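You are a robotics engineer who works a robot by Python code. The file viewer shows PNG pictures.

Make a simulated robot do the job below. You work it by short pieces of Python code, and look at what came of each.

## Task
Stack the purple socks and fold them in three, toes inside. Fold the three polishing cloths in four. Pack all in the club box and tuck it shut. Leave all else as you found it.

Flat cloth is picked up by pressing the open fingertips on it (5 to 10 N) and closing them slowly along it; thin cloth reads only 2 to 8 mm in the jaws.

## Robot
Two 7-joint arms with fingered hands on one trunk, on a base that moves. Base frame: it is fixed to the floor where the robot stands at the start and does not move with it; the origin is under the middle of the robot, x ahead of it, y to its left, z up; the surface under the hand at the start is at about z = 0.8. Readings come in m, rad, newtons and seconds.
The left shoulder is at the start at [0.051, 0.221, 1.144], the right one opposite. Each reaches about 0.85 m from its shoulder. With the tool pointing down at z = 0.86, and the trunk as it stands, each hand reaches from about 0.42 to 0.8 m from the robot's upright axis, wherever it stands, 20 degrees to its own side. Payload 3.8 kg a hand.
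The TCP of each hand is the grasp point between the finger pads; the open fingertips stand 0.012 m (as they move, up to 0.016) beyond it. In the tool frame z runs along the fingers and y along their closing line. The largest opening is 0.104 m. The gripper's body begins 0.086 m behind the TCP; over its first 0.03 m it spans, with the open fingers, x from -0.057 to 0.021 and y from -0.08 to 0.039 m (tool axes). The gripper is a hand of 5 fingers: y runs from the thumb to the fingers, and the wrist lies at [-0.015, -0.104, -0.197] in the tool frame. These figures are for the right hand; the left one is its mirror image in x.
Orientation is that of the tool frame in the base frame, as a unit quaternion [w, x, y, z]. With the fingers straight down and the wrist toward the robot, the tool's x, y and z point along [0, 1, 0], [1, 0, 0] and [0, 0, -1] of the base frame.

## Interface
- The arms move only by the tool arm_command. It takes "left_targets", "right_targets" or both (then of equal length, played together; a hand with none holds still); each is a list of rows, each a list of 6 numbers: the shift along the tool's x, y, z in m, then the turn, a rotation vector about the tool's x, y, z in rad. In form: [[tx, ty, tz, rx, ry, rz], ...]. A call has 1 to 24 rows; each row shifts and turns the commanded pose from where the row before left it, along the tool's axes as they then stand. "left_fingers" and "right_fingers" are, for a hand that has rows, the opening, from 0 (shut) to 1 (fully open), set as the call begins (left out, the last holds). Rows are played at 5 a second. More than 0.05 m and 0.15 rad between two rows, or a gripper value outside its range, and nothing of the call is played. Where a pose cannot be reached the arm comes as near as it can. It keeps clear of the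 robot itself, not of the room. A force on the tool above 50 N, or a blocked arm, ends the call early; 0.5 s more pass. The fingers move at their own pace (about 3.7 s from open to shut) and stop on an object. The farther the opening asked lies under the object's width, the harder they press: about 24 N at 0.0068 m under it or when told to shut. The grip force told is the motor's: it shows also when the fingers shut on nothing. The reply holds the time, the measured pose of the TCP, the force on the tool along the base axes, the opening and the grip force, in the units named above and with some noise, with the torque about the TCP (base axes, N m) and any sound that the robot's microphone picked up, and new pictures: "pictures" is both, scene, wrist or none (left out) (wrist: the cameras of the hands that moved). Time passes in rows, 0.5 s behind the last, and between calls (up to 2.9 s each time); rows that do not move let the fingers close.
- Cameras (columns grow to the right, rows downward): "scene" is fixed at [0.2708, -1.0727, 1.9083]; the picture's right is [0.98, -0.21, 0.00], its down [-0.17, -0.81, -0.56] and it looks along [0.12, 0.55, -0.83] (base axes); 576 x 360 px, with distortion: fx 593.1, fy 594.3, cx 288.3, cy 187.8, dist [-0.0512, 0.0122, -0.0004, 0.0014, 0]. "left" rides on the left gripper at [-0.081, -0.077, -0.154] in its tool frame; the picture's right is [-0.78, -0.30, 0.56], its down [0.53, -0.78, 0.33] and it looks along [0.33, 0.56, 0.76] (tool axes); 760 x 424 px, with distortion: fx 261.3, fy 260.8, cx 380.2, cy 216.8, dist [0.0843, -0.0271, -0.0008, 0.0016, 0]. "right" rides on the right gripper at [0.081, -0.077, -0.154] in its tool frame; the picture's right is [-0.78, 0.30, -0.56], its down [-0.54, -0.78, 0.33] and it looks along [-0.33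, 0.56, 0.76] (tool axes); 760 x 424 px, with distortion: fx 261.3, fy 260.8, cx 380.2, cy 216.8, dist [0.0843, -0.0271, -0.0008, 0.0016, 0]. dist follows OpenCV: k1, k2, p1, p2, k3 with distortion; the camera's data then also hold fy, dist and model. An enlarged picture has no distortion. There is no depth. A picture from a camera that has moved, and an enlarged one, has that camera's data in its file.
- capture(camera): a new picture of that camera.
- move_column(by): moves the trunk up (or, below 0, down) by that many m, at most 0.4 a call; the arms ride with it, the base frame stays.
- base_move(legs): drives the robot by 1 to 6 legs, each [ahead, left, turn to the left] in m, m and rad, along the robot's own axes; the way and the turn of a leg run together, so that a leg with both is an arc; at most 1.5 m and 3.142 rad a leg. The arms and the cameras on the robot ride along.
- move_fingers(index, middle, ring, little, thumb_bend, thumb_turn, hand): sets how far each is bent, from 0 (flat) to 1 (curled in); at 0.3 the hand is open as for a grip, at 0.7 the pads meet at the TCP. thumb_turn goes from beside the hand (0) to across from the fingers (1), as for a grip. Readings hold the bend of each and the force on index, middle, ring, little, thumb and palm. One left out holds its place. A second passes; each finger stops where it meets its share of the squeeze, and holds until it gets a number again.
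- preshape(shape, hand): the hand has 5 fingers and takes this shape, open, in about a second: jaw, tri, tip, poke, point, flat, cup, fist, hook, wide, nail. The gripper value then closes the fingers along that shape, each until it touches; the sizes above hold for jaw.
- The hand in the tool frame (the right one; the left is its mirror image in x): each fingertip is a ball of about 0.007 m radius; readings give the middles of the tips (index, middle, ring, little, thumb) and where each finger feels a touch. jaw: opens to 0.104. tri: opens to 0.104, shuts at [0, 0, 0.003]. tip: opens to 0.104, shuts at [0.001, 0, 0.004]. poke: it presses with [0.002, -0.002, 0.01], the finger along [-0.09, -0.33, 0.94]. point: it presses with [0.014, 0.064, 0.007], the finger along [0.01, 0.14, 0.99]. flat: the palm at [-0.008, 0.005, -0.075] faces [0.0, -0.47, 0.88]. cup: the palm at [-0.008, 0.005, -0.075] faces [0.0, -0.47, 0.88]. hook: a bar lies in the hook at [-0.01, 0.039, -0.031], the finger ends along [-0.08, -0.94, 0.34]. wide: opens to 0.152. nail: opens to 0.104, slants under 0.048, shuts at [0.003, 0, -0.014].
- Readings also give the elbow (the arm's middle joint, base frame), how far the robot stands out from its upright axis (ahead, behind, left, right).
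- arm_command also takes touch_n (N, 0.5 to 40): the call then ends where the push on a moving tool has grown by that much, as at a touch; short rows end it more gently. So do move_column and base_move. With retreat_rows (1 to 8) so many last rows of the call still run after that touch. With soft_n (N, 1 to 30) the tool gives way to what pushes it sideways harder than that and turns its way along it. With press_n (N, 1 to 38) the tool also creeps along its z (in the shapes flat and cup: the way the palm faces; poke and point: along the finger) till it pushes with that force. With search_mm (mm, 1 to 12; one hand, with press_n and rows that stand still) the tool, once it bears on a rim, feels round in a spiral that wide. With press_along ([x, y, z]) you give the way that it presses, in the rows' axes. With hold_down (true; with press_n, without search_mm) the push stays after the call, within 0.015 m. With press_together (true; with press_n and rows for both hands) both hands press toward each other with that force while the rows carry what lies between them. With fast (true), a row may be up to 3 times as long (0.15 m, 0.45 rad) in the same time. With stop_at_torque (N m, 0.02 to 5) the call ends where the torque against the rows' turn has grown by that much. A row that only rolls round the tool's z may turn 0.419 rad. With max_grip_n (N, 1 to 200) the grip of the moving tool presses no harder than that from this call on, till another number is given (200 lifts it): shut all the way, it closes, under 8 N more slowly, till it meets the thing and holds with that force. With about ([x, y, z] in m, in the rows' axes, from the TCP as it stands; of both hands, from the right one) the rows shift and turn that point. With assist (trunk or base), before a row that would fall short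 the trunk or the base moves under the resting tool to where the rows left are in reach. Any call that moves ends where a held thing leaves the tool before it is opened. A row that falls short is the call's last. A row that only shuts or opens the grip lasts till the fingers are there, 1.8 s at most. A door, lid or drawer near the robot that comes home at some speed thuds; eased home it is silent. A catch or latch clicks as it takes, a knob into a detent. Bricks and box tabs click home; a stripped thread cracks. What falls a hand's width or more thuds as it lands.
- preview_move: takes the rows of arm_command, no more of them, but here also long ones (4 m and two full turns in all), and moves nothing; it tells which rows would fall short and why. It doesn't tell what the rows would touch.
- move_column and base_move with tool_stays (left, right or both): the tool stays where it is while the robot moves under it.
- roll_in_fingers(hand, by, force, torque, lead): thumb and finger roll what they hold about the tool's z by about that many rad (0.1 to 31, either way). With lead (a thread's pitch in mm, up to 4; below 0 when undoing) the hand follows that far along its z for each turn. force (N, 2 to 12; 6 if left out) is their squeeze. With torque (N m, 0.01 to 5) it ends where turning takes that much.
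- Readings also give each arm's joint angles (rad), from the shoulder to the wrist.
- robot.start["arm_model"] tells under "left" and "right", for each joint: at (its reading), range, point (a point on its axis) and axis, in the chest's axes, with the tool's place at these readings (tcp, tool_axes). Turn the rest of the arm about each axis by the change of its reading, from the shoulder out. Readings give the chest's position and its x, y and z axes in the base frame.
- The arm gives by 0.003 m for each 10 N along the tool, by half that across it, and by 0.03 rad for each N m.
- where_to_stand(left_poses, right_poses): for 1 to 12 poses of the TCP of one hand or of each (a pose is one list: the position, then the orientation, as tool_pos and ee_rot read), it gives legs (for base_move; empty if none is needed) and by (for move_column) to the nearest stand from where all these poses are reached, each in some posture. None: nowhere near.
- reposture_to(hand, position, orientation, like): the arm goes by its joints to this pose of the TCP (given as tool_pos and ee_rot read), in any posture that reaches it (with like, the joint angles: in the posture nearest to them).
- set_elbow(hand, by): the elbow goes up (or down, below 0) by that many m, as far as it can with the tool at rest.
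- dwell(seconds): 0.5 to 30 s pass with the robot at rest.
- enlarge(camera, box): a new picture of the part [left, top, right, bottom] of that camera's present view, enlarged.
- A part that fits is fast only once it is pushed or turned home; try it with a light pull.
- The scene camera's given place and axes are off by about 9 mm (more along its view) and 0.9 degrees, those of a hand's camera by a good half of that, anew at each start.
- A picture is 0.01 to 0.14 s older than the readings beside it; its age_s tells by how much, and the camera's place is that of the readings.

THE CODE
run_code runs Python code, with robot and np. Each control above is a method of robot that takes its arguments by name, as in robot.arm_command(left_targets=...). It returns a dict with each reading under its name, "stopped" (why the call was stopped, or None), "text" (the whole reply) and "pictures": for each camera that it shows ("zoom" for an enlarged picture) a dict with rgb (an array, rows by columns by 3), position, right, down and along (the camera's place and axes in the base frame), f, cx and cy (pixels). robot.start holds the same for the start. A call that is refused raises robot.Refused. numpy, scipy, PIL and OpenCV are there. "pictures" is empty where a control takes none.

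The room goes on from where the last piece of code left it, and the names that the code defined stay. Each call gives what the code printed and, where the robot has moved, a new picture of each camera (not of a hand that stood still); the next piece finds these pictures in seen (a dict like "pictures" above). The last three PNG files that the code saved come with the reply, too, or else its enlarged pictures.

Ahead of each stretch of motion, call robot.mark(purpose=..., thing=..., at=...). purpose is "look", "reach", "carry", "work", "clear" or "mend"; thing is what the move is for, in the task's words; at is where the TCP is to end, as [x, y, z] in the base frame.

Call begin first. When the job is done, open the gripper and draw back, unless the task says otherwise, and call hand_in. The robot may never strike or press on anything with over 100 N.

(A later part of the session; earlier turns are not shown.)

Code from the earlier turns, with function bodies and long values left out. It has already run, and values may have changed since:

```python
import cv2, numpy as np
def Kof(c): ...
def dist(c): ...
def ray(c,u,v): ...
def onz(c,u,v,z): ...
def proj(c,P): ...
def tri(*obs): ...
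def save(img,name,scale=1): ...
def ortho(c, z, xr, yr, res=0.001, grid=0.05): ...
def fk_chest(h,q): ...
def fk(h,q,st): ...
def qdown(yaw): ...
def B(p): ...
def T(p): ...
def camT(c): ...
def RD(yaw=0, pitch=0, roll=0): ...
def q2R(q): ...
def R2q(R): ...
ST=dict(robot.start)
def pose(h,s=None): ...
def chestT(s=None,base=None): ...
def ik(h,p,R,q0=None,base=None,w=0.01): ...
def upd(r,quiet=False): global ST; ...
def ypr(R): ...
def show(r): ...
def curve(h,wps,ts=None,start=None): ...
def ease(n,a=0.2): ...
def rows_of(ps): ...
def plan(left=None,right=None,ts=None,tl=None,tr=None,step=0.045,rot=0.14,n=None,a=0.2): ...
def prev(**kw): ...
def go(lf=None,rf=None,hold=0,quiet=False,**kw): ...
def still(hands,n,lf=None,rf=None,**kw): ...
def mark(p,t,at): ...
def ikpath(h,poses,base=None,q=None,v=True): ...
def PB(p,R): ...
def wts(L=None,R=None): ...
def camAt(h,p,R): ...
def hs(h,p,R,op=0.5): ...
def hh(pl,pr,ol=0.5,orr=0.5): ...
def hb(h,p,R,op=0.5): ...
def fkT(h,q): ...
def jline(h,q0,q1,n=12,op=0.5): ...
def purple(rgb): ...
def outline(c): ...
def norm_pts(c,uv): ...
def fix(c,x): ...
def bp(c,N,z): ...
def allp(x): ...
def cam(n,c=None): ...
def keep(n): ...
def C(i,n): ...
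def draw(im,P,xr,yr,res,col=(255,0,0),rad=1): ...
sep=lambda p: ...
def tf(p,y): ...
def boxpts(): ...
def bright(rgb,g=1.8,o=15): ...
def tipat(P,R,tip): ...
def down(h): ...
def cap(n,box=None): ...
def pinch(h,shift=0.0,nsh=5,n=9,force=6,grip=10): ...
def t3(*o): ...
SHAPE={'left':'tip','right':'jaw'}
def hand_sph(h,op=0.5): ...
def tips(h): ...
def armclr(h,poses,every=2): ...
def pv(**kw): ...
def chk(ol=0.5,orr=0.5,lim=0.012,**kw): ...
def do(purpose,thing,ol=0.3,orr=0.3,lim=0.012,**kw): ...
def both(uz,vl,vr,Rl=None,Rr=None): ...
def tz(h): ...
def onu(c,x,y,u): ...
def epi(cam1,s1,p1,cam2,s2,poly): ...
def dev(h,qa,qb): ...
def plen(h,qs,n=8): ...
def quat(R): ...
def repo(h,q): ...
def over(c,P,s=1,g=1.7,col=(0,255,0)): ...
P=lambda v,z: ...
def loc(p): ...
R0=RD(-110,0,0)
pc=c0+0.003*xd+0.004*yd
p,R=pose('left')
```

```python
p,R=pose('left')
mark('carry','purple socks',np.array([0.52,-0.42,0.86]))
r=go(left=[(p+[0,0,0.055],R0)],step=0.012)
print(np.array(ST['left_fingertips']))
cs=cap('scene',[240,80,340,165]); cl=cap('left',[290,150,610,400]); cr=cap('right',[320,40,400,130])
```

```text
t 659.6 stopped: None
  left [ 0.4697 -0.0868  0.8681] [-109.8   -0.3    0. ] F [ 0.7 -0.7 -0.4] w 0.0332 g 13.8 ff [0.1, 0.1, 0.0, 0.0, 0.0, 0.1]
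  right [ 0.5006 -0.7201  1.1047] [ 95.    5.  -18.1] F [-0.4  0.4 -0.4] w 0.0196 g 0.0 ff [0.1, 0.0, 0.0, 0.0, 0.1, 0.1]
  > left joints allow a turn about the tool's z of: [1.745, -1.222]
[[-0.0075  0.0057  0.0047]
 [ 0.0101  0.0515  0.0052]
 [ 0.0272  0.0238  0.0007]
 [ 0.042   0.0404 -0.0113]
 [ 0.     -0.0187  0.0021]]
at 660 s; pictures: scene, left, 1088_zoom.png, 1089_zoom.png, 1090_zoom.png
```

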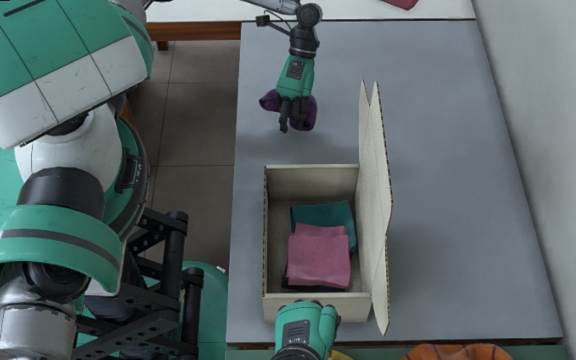

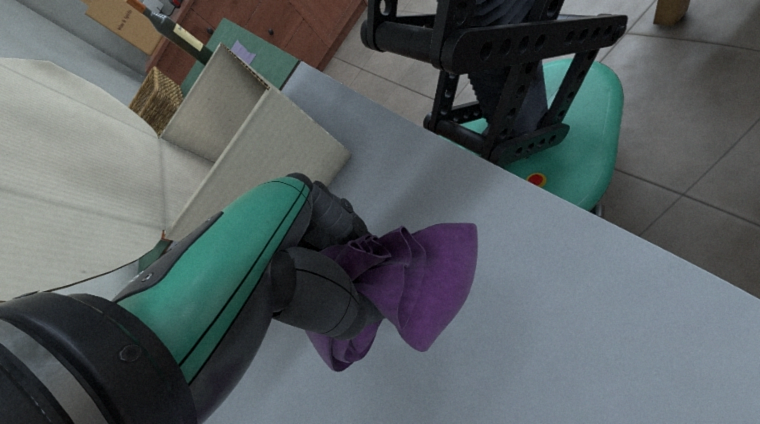

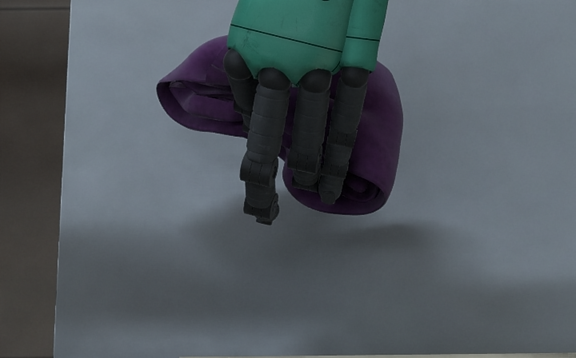

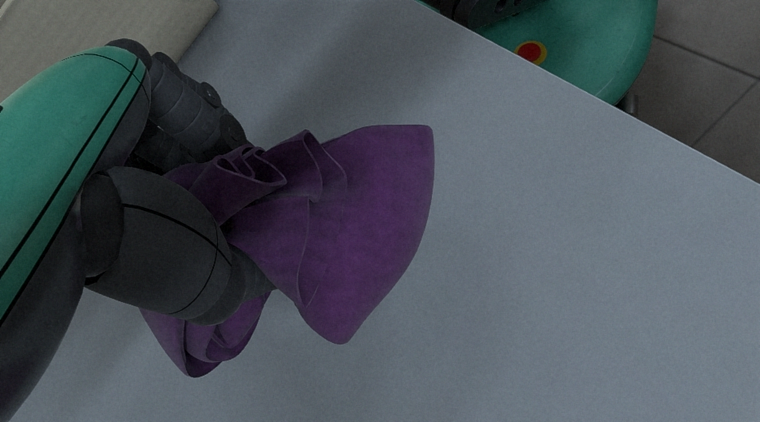

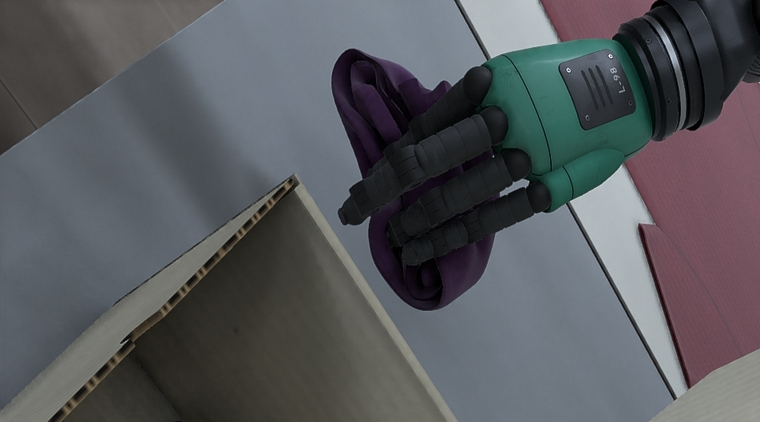

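```python
SHAPE['left']='jaw'
Rb=RD(-90,0,0)
r=do('carry','purple socks',ol=0.8,orr=0.18,lim=0.01,left=[(np.array([0.471,-0.12,0.945]),RD(-108,0,0)),(np.array([0.485,-0.24,0.985]),RD(-100,0,0)),(np.array([0.508,-0.37,0.975]),RD(-93,0,0)),(np.array([0.521,-0.418,0.92]),Rb),(np.array([0.523,-0.422,0.868]),Rb)],step=0.035)
cs=cap('scene',[270,190,380,300]); cl=cap('left',[290,150,610,400]); cr=cap('right',[260,95,390,225])
```

```text
hand-hand 0.254 | box L 0.034 R 0.119 | min z L 0.856 R 1.092 | arm {'left': (0.038, array([ 1.09,  0.63, -1.17,  1.8 ,  1.46, -1.14, -0.59]))}
19 rows: every row is in reach
t 664.0 stopped: None
  left [ 0.5213 -0.423   0.8686] [-90.4   0.   -0.1] F [ 0.7 -0.8 -0.6] w 0.0328 g 14.1 ff [0.1, 0.1, 0.0, 0.0, 0.0, 0.0]
  right [ 0.5008 -0.7202  1.1046] [ 95.    5.  -18.1] F [-0.3  0.4 -0.5] w 0.0196 g 0.2 ff [0.0, 0.0, 0.0, 0.0, 0.0, 0.1]
  > left joints allow a turn about the tool's z of: [2.618, -3.142]
at 664 s; pictures: scene, left, 1094_zoom.png, 1095_zoom.png, 1096_zoom.png
```

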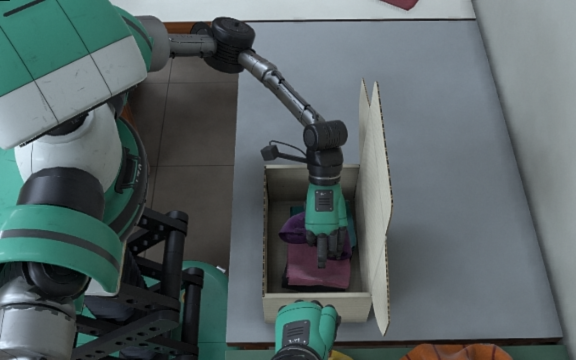

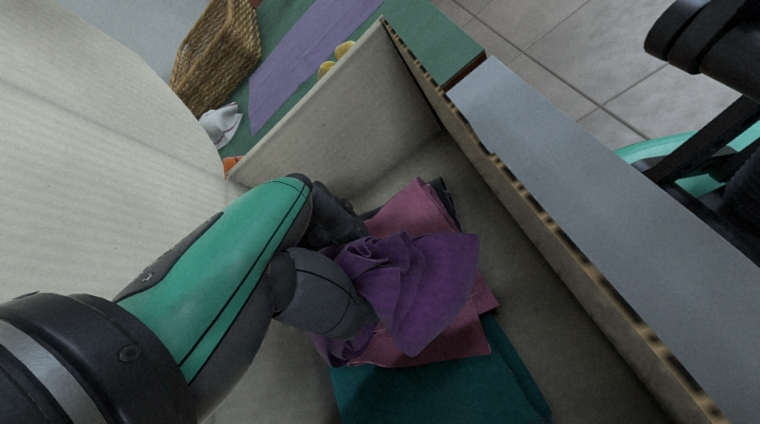

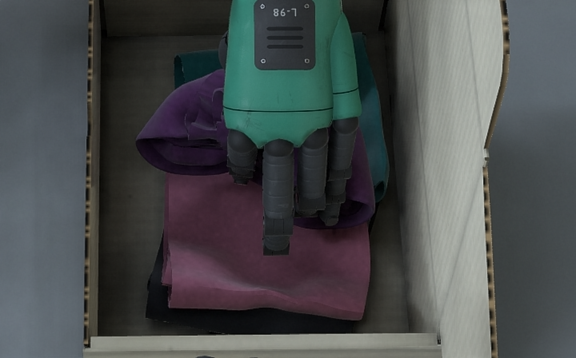

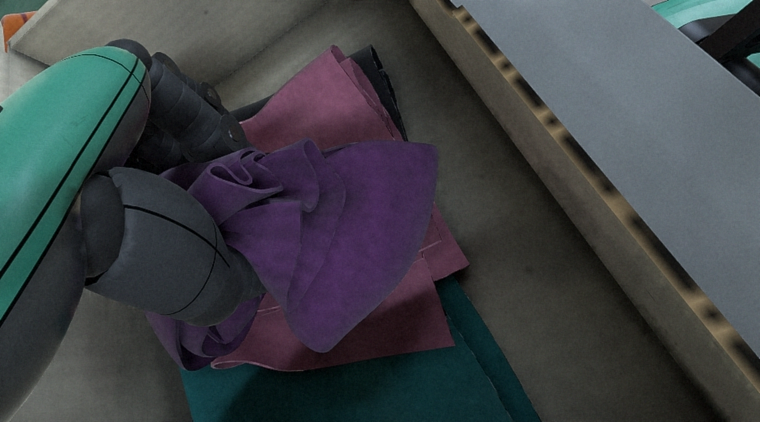

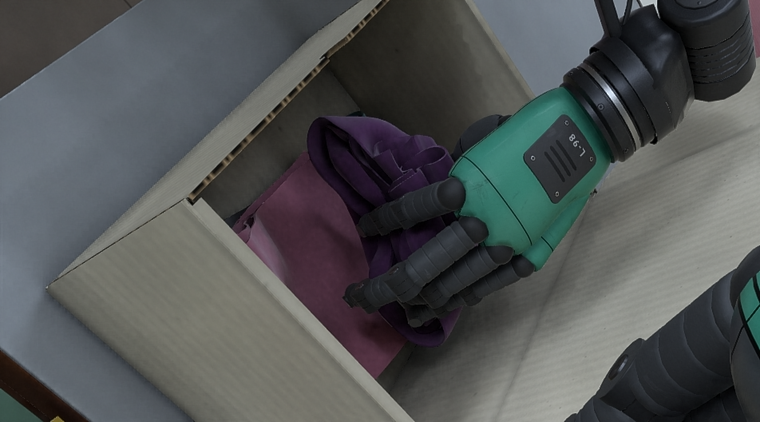

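```python
r=do('carry','purple socks',ol=0.8,orr=0.18,lim=0.01,left=[(np.array([0.530,-0.428,0.846]),Rb)],step=0.012,pictures='none')
mark('clear','purple socks',np.array([0.530,-0.428,0.846]))
r=still(['left'],8,lf=0.8)
print(np.array(ST['left_fingertips']))
cs=cap('scene',[270,190,380,300]); cl=cap('left',[290,150,610,400]); cr=cap('right',[260,95,390,225])
```

```text
hand-hand 0.271 | box L 0.027 R 0.119 | min z L 0.834 R 1.092 | arm {'left': (0.031, array([ 1.06,  0.59, -1.17,  1.74,  1.43, -1.12, -0.63]))}
3 rows: every row is in reach
t 665.2 stopped: None
  left [ 0.5297 -0.4275  0.8465] [-89.8   0.   -0.1] F [ 0.6 -1.2 -0.3] w 0.0328 g 13.7 ff [0.0, 0.0, 0.0, 0.0, 0.0, 0.1]
  right [ 0.5009 -0.7202  1.1047] [ 95.    5.  -18.1] F [-0.4  0.3 -0.4] w 0.0196 g 0.1 ff [0.1, 0.0, 0.1, 0.0, 0.0, 0.0]
  > left joints allow a turn about the tool's z of: [2.618, -2.094]
t 667.5 stopped: None
  left [ 0.5299 -0.4277  0.8462] [-89.8  -0.    0. ] F [ 0.4 -0.8  0. ] w 0.1218 g 0.0 ff [0.1, 0.0, 0.0, 0.0, 0.1, 0.0]
  right [ 0.5008 -0.7202  1.1046] [ 95.    5.  -18.1] F [-0.3  0.4 -0.4] w 0.0196 g 0.0 ff [0.0, 0.1, 0.0, 0.0, 0.0, 0.0]
  > left joints allow a turn about the tool's z of: [2.618, -2.094]
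[[-0.0062  0.0672 -0.0019]
 [ 0.0118  0.0684 -0.001 ]
 [ 0.0265  0.0675 -0.0046]
 [ 0.0428  0.0647 -0.0246]
 [-0.0003 -0.0675 -0.003 ]]
at 668 s; pictures: scene, left, 1101_zoom.png, 1102_zoom.png, 1103_zoom.png
```

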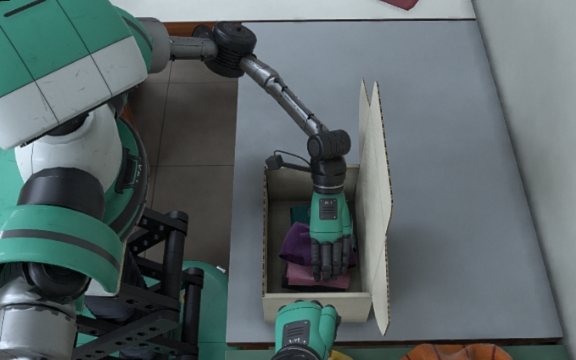

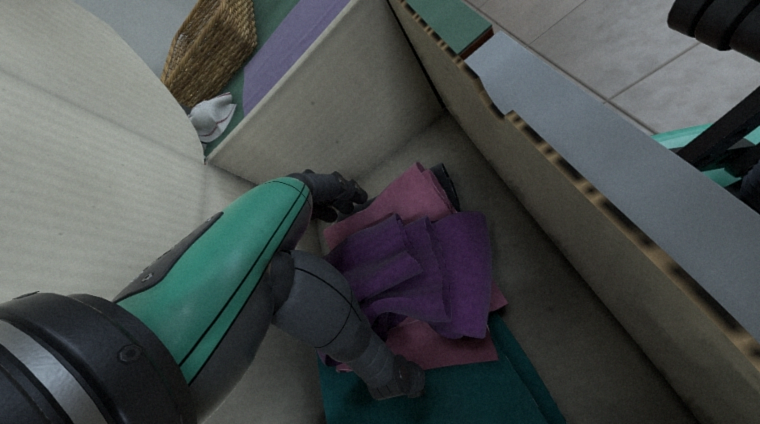

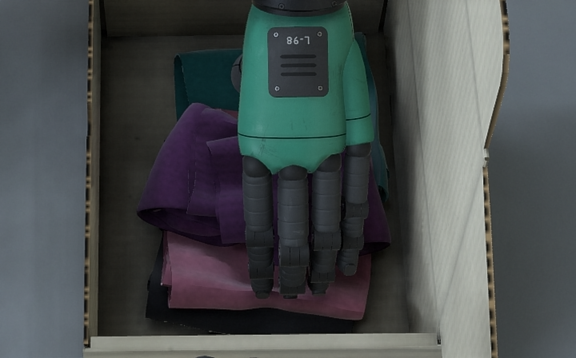

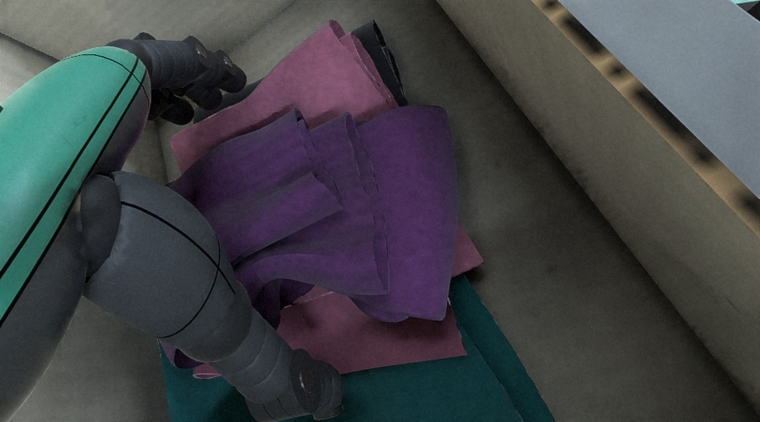

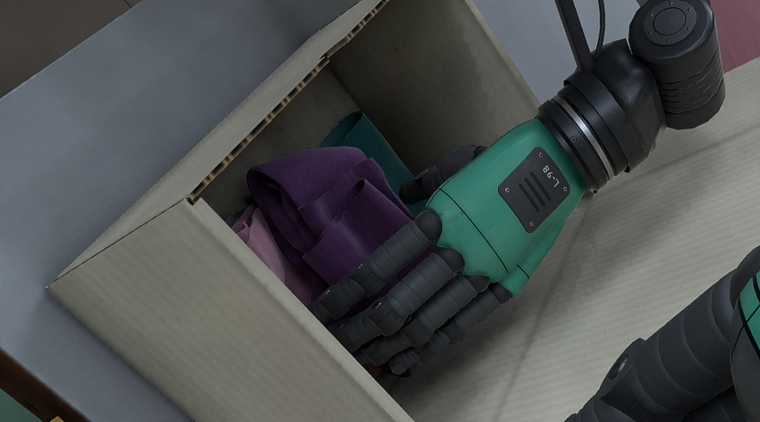

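```python
r=do('clear','purple socks',ol=1.15,orr=0.18,lim=0.01,left=[(np.array([0.528,-0.427,0.89]),Rb),(np.array([0.512,-0.40,0.96]),Rb),(np.array([0.50,-0.345,1.01]),RD(-90,0,5))],step=0.035,pictures='none')
cs=cap('scene',[270,190,380,300]); cl=cap('left',[300,120,520,320]); cr=cap('right',[270,115,380,215])
save(bright(cs['rgb'],1.7,8),'a.png',1.8);save(bright(cl['rgb'],1.7,8),'b.png',1.5);save(bright(cr['rgb'],1.7,8),'c.png',1.5)
```

```text
hand-hand 0.246 | box L 0.027 R 0.119 | min z L 0.834 R 1.092 | arm {'left': (0.032, array([ 1.23,  0.9 , -0.94,  2.08,  1.69, -1.32, -0.53]))}
8 rows: every row is in reach
t 669.5 stopped: None
  left [ 0.4997 -0.3445  1.0101] [-90.3   0.3   4.6] F [ 0.8 -1.  -0.2] w 0.1218 g 0.2 ff [0.0, 0.0, 0.0, 0.0, 0.0, 0.0]
  right [ 0.5008 -0.7202  1.1045] [ 95.    5.  -18.1] F [-0.4  0.3 -0.5] w 0.0196 g 0.0 ff [0.0, 0.1, 0.0, 0.0, 0.0, 0.0]
  > left joints allow a turn about the tool's z of: [2.793, -3.665]
at 670 s; pictures: scene, left, a.png, b.png, c.png
```

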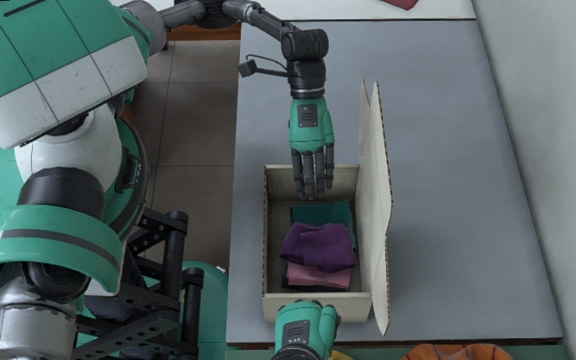

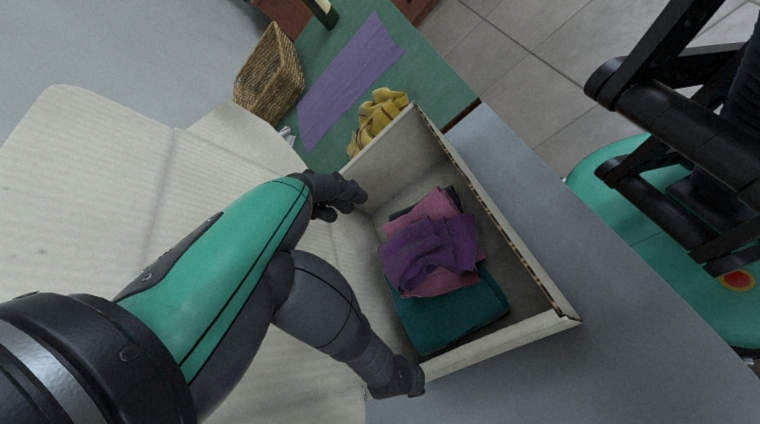

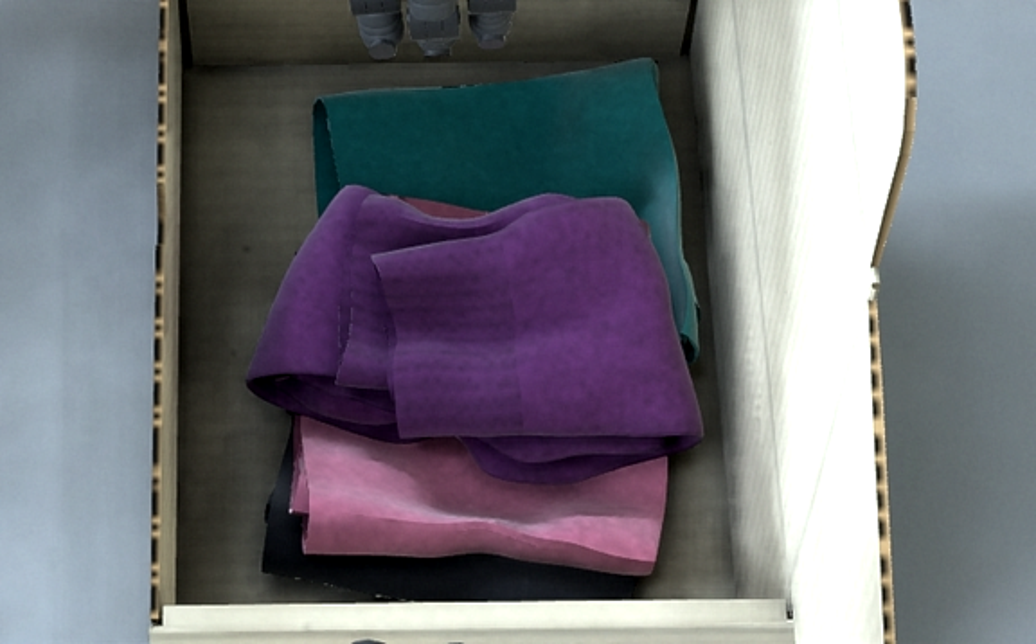

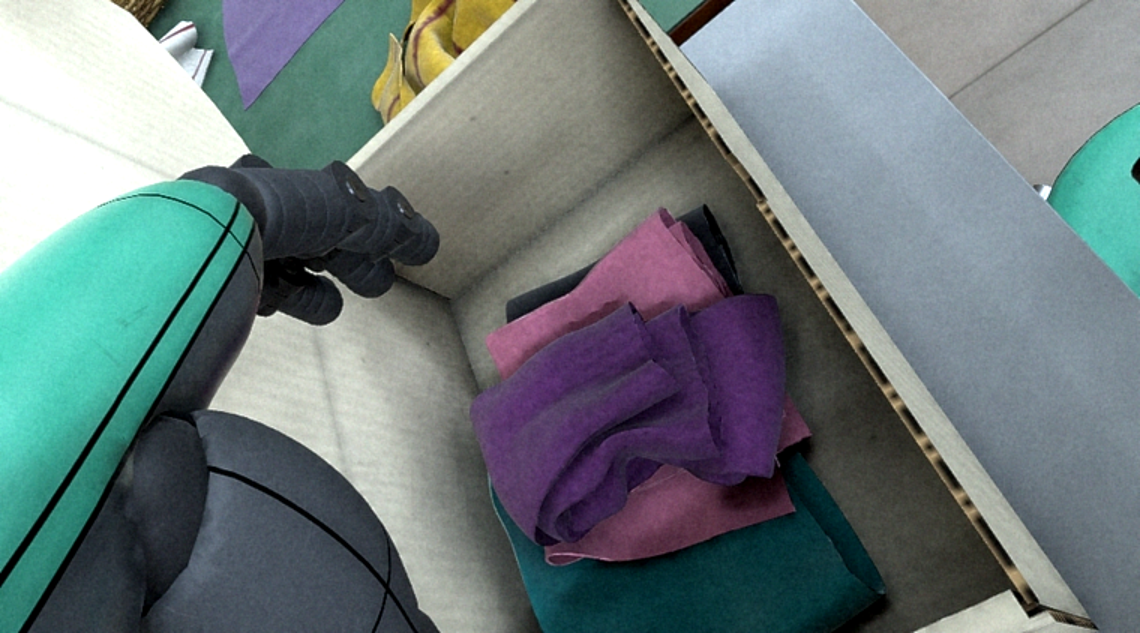

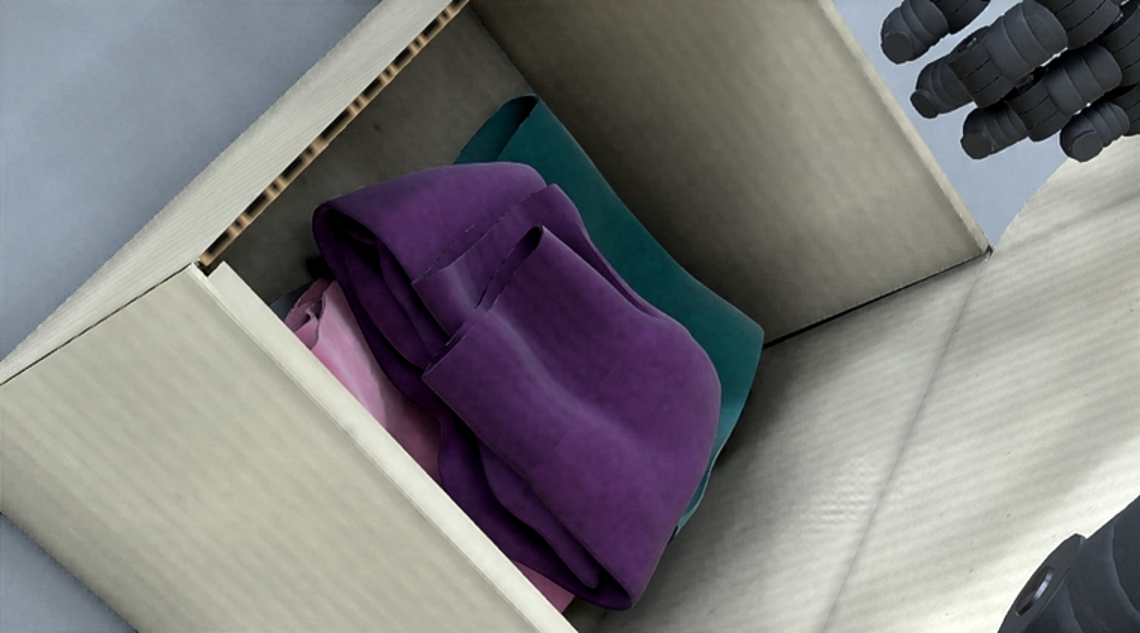

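```python
CS=cap('scene'); CL=cap('left'); CR=cap('right')
save(bright(CR['rgb'],1.3,5),'r.png',1.6); save(bright(CL['rgb'],1.3,5),'l.png',1.6)
```

```text
at 670 s; pictures: r.png, l.png
```

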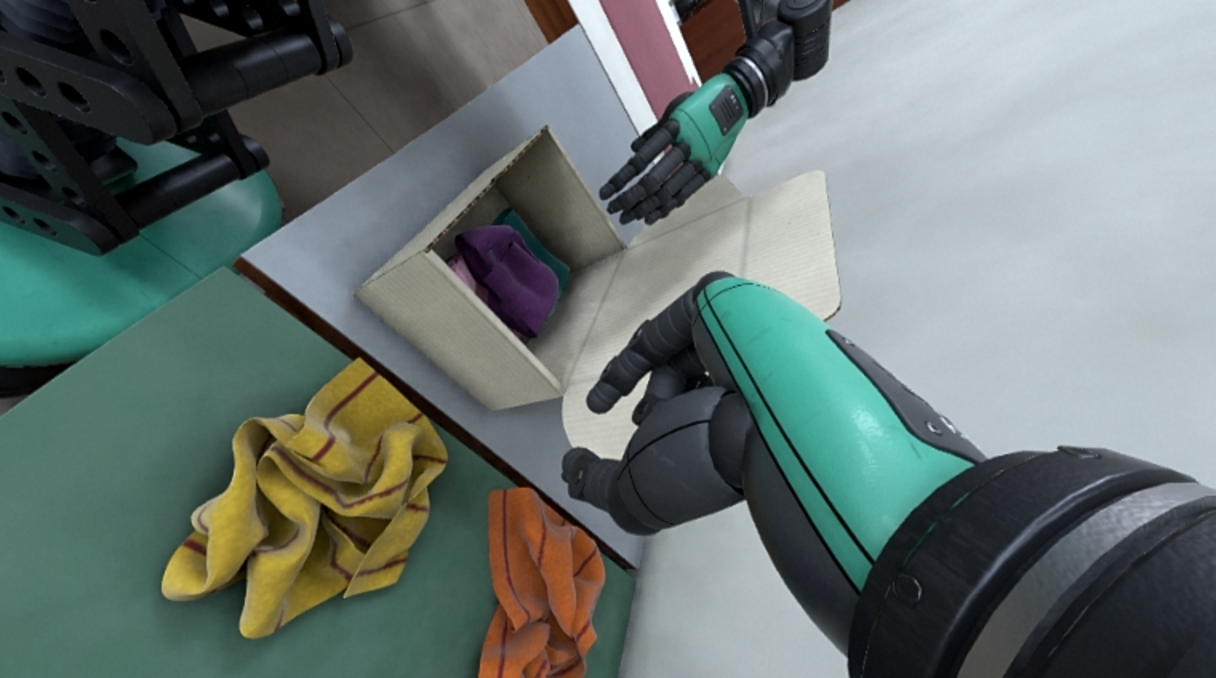

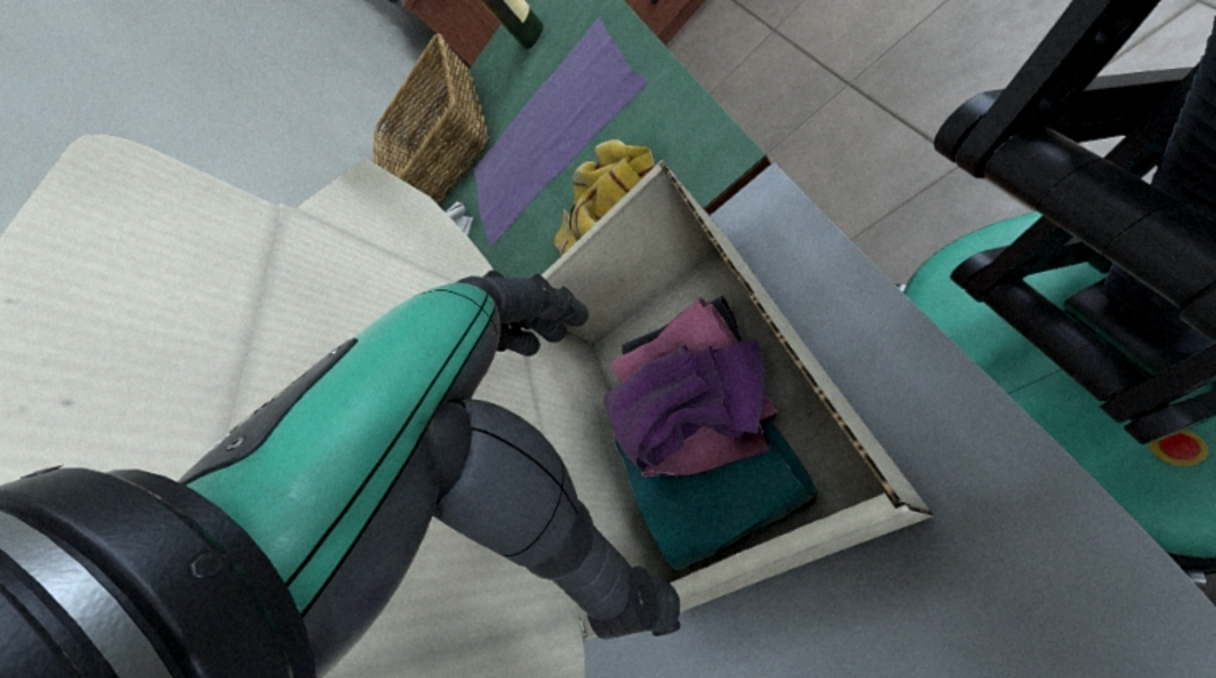

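```python
def warp(c,P):
    sh=P.shape[:2];P=P.reshape(-1,3)-np.array(c['position'])
    x=P@c['right'];y=P@c['down'];w=P@c['along'];w=np.where(w<0.01,np.nan,w)
    x/=w;y/=w;r2=x*x+y*y;d=dist(c);f=1+d[0]*r2+d[1]*r2**2+d[4]*r2**3
    xd=x*f+2*d[2]*x*y+d[3]*(r2+2*x*x); yd=y*f+d[2]*(r2+2*y*y)+2*d[3]*x*y
    K=Kof(c);u=K[0,0]*xd+K[0,2];v=K[1,1]*yd+K[1,2];bad=~(r2<3.0);u[bad]=-10;v[bad]=-10
    return np.ascontiguousarray(cv2.remap(np.asarray(c['rgb']).astype(np.uint8),u.reshape(sh).astype(np.float32),v.reshape(sh).astype(np.float32),cv2.INTER_CUBIC))
def orthou(c,u,vr=(-0.70,-0.15),zr=(0.88,1.25),res=0.0005):
    vs=np.arange(vr[1],vr[0],-res);zs=np.arange(zr[1],zr[0],-res);Z,V=np.meshgrid(zs,vs,indexing='ij')
    im=warp(c,np.stack([np.full(Z.shape,u),V,Z],2));ov=im.copy()
    for g in np.arange(np.ceil(zr[0]/.02)*.02,zr[1],.02):
        i=int(round((zr[1]-g)/res));cv2.line(ov,(0,i),(im.shape[1],i),(255,0,0),1);[cv2.putText(q,'%.2f'%g,(2,i-2),0,0.4,(255,0,0),1) for q in(im,ov)]
    for g in np.arange(np.ceil(vr[0]/.02)*.02,vr[1],.02):
        j=int(round((vr[1]-g)/res));cv2.line(ov,(j,0),(j,im.shape[0]),(255,0,0),1);[cv2.putText(q,'%.2f'%-g,(j+2,12),0,0.35,(255,0,0),1) for q in(im,ov)]
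    return cv2.addWeighted(im,0.8,ov,0.2,0)
save(orthou(CR,0.614),'a.png');save(orthou(CL,0.614),'b.png')
cs=cap('scene',[340,70,420,345])
save(cs['rgb'],'c.png',2.5)
```

```text
at 670 s; pictures: a.png, b.png, c.png
```

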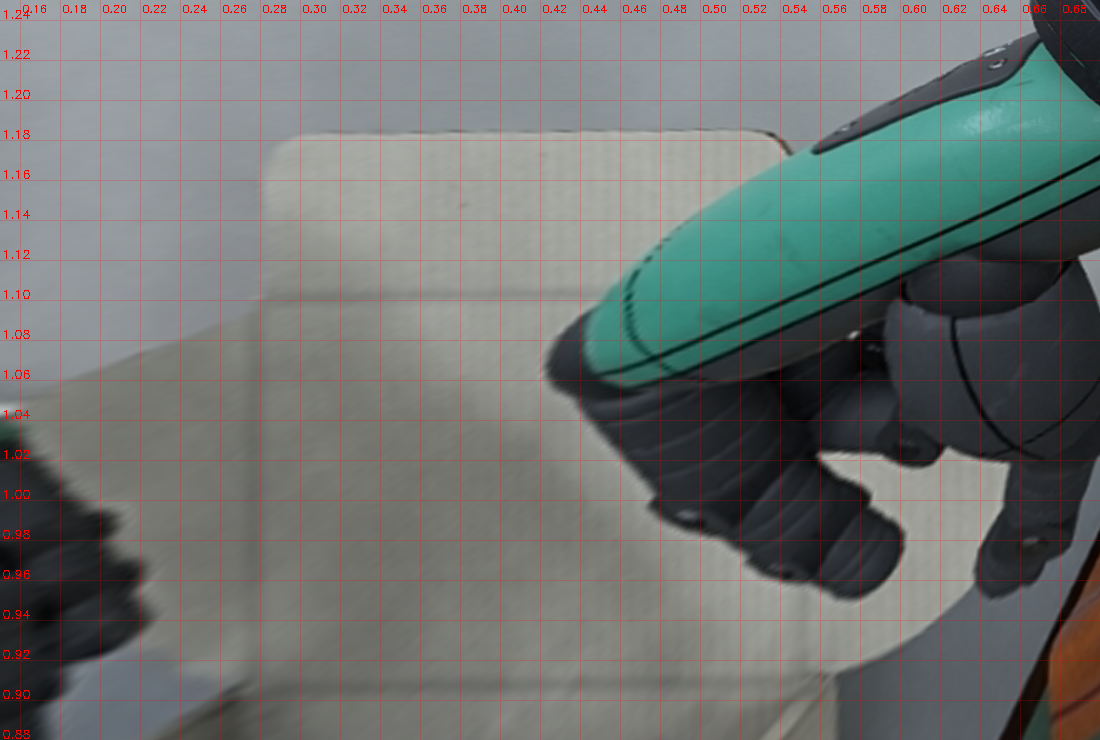

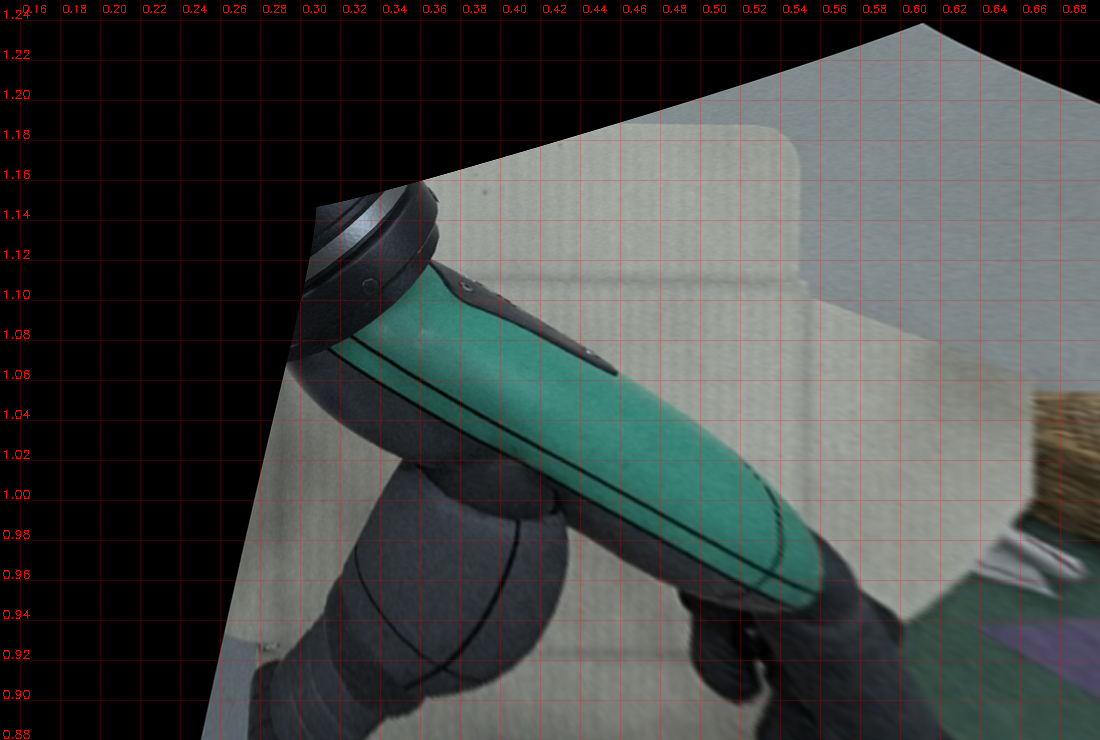

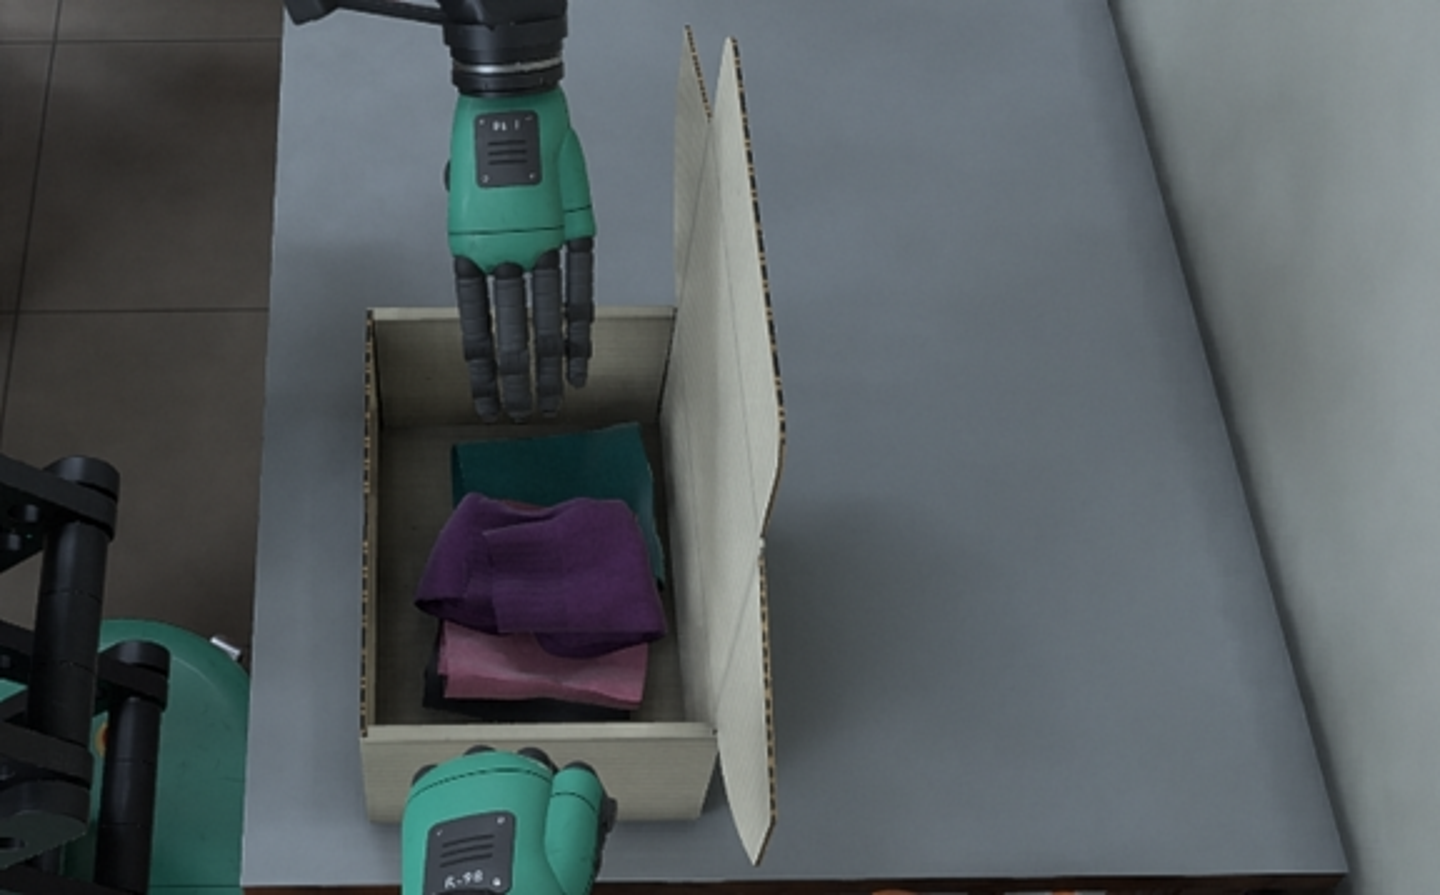

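```python
k=2.5
print('R wing tip top',t3((CL,1.6,363,158),(cs,k,772,823)))
print('R crease top',t3((CL,1.6,297,207),(cs,k,762,545)))
print('L wing tip top',t3((CR,1.6,722,174),(cs,k,688,25)))
print('L crease top',t3((CR,1.6,747,197),(cs,k,711,118)))
print('rim RF outer',t3((CR,1.6,425,251),(cs,k,362,738),(CL,1.6,662,161)))
print('rim RR outer',t3((CR,1.6,561,394),(cs,k,718,737)))
print('rim LF outer',t3((CR,1.6,547,126),(cs,k,368,309),(CL,1.6,905,506)))
print('rim LR',t3((CR,1.6,626,247),(cs,k,676,308)))
for k_ in ('chest_pos','chest','trunk travel left (down, up)'): print(k_,ST.get(k_))
print([k for k in ST if 'chest' in k or 'trunk' in k])
```

```text
R wing tip top (array([ 0.6198, -0.6729,  1.0601]), [0.001, 0.001])
R crease top (array([ 0.6181, -0.5549,  1.1027]), [0.0048, 0.0048])
L wing tip top (array([ 0.619 , -0.1599,  1.0493]), [0.003, 0.003])
L crease top (array([ 0.6187, -0.2757,  1.0954]), [0.003, 0.003])
rim RF outer (array([ 0.4227, -0.5672,  0.9162]), [0.0042, 0.0028, 0.0015])
rim RR outer (array([ 0.6222, -0.559 ,  0.8997]), [0.0023, 0.0023])
rim LF outer (array([ 0.4217, -0.278 ,  0.9138]), [0.0055, 0.0031, 0.0036])
rim LR (array([ 0.6175, -0.2674,  0.9049]), [0.0032, 0.0032])
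chest_pos None
chest None
trunk travel left (down, up) [-0.247, 0.209]
['trunk travel left (down, up)', 'chest position', 'chest axes']
at 670 s; pictures: none, as the robot has not moved
```

```python
print(np.array(ST['right_fingertips']), ST['right_bend'])
from scipy.spatial import cKDTree
HU,HZ=0.618,0.921; VC=-0.4235; HW=0.132; LL=0.188; FL=0.078
def lidframe(phi):
    f=np.radians(phi);return np.array([-np.sin(f),0,np.cos(f)]),np.array([-np.cos(f),0,-np.sin(f)])  # along lid, inner normal
def wingframe(h,phi,th):
    es,en=lidframe(phi);sg=1 if h=='left' else -1;t=np.radians(th);eo=np.array([0,sg,0.])
    return np.array([HU,VC+sg*HW,HZ]),es,eo*np.cos(t)+en*np.sin(t),en*np.cos(t)-eo*np.sin(t)
def wpt(h,phi,th,s,w,n=0):
    o,es,ew,en=wingframe(h,phi,th);return o+es*s+ew*w+en*n
def flapframe(phi,psi):
    es,en=lidframe(phi);ef,nf=lidframe(phi+psi);return np.array([HU,VC,HZ])+es*LL,ef,nf
def fpt(phi,psi,r,v,n=0):
    o,ef,nf=flapframe(phi,psi);return o+ef*r+nf*n+np.array([0,v-VC,0])
slo=lambda w:np.interp(w,[0,0.02,0.047,0.08,0.1,0.113],[0.005,0.008,0.019,0.04,0.06,0.08]); shi=lambda w:0.182-0.40*w
WG=np.array([(s,w) for w in np.linspace(0,0.113,39) for s in np.linspace(slo(w),shi(w),45)])
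def boxparts(phi=0,tl=0,tr=0,psi=0,g=0.003):
    P={};es,en=lidframe(phi)
    S,V=np.meshgrid(np.arange(0,LL+1e-4,g),np.arange(-HW,HW+1e-4,g));P['lid']=np.array([HU,VC,HZ])+S.reshape(-1,1)*es+V.reshape(-1,1)*np.array([0,1.,0])
    for h,t in(('left',tl),('right',tr)):
        o,e1,e2,_=wingframe(h,phi,t);P['w'+h[0]]=o+WG[:,:1]*e1+WG[:,1:]*e2
    o,ef,nf=flapframe(phi,psi);S,V=np.meshgrid(np.arange(0,FL+1e-4,g),np.arange(-0.128,0.1281,g));m=(np.hypot(np.maximum(S-FL+0.02,0),np.maximum(abs(V)-0.108,0))<=0.0201)
    P['flap']=o+S[m][:,None]*ef+V[m][:,None]*np.array([0,1.,0])
    return P
_w=[]
for z in np.arange(0.80,0.9191,0.004).tolist()+[0.918]:
    _w+=[(u,v,z) for u in np.arange(0.425,0.619,0.004) for v in(-0.567,-0.559,-0.288,-0.280)]+[(u,v,z) for u in(0.425,0.618) for v in np.arange(-0.567,-0.28,0.004)]
WALL=cKDTree(np.array(_w))
def hsph(h,op,shape='tip'):
    old=SHAPE[h];SHAPE[h]=shape;S=hand_sph(h,op);SHAPE[h]=old;return S
def clr(h,p,R,op,st,shape='tip',v=False):
    S=hsph(h,op,shape);A=S[:,:3]@R.T+p;P=boxparts(*st);out={}
    for k,Q in P.items():
        d=cKDTree(Q).query(A)[0]-S[:,3]-0.002;i=d.argmin();out[k]=(round(float(d[i]),3),int(i))
    d=WALL.query(A)[0]-S[:,3]-0.002;out['wall']=(round(float(d.min()),3),int(d.argmin()))
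    return out
for i,s in enumerate(hsph('right',0.55)): print(i,s.round(3),end='; ')
```

```text
[[ 0.0005  0.0157  0.0039]
 [-0.0089 -0.003  -0.0479]
 [-0.0255 -0.0071 -0.0551]
 [-0.0373 -0.008  -0.0622]
 [ 0.0008 -0.0181  0.0037]] [0.62, 0.93, 0.95, 0.96, 0.62, 1.0]
0 [0.    0.036 0.004 0.008]; 1 [ 0.002  0.038 -0.009  0.008]; 2 [ 0.004  0.04  -0.023  0.008]; 3 [ 0.006  0.042 -0.036  0.008]; 4 [ 0.006  0.042 -0.036  0.011]; 5 [ 0.006  0.032 -0.058  0.011]; 6 [ 0.006  0.022 -0.08   0.011]; 7 [-0.007 -0.006 -0.05   0.008]; 8 [-0.009  0.003 -0.042  0.008]; 9 [-0.011  0.012 -0.035  0.008]; 10 [-0.011  0.012 -0.035  0.011]; 11 [-0.011  0.017 -0.058  0.011]; 12 [-0.011  0.022 -0.08   0.011]; 13 [-0.024 -0.006 -0.05   0.008]; 14 [-0.026  0.003 -0.042  0.008]; 15 [-0.028  0.012 -0.035  0.008]; 16 [-0.028  0.012 -0.035  0.011]; 17 [-0.028  0.017 -0.058  0.011]; 18 [-0.028  0.022 -0.08   0.011]; 19 [-0.04  -0.006 -0.05   0.008]; 20 [-0.042  0.003 -0.042  0.008]; 21 [-0.044  0.012 -0.035  0.008]; 22 [-0.044  0.012 -0.035  0.011]; 23 [-0.044  0.017 -0.058  0.011]; 24 [-0.044  0.022 -0.08   0.011]; 25 [ 0.002  0.018 -0.09   0.021]; 26 [-0.001 -0.006 -0.107  0.021]; 27 [-0.003 -0.031 -0.123  0.021]; 28 [-0.006 -0.055 -0.14   0.021]; 29 [-0.018  0.018 -0.09   0.021]; 30 [-0.018 -0.006 -0.107  0.021]; 31 [-0.018 -0.031 -0.123  0.021]; 32 [-0.018 -0.055 -0.14   0.021]; 33 [-0.038  0.018 -0.09   0.021]; 34 [-0.035 -0.006 -0.107  0.021]; 35 [-0.033 -0.031 -0.123  0.021]; 36 [-0.03  -0.055 -0.14   0.021]; 37 [ 0.    -0.036  0.003  0.008]; 38 [ 0.    -0.038 -0.015  0.008]; 39 [ 0.    -0.04  -0.032  0.008]; 40 [ 0.    -0.042 -0.05   0.008]; 41 [ 0.    -0.042 -0.05   0.017]; 42 [ 0.    -0.041 -0.075  0.017]; 43 [ 0.    -0.04  -0.1    0.017]; 44 [-0.015 -0.065 -0.152  0.042]; 45 [-0.015 -0.084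 -0.174  0.042]; 46 [-0.015 -0.104 -0.197  0.042]; 47 [ 0.081 -0.08  -0.16   0.026]; 48 [ 0.07  -0.09  -0.165  0.012]; 49 [ 0.045 -0.085 -0.168  0.012]; 50 [ 0.02  -0.08  -0.17   0.012];
at 670 s; pictures: none, as the robot has not moved
```

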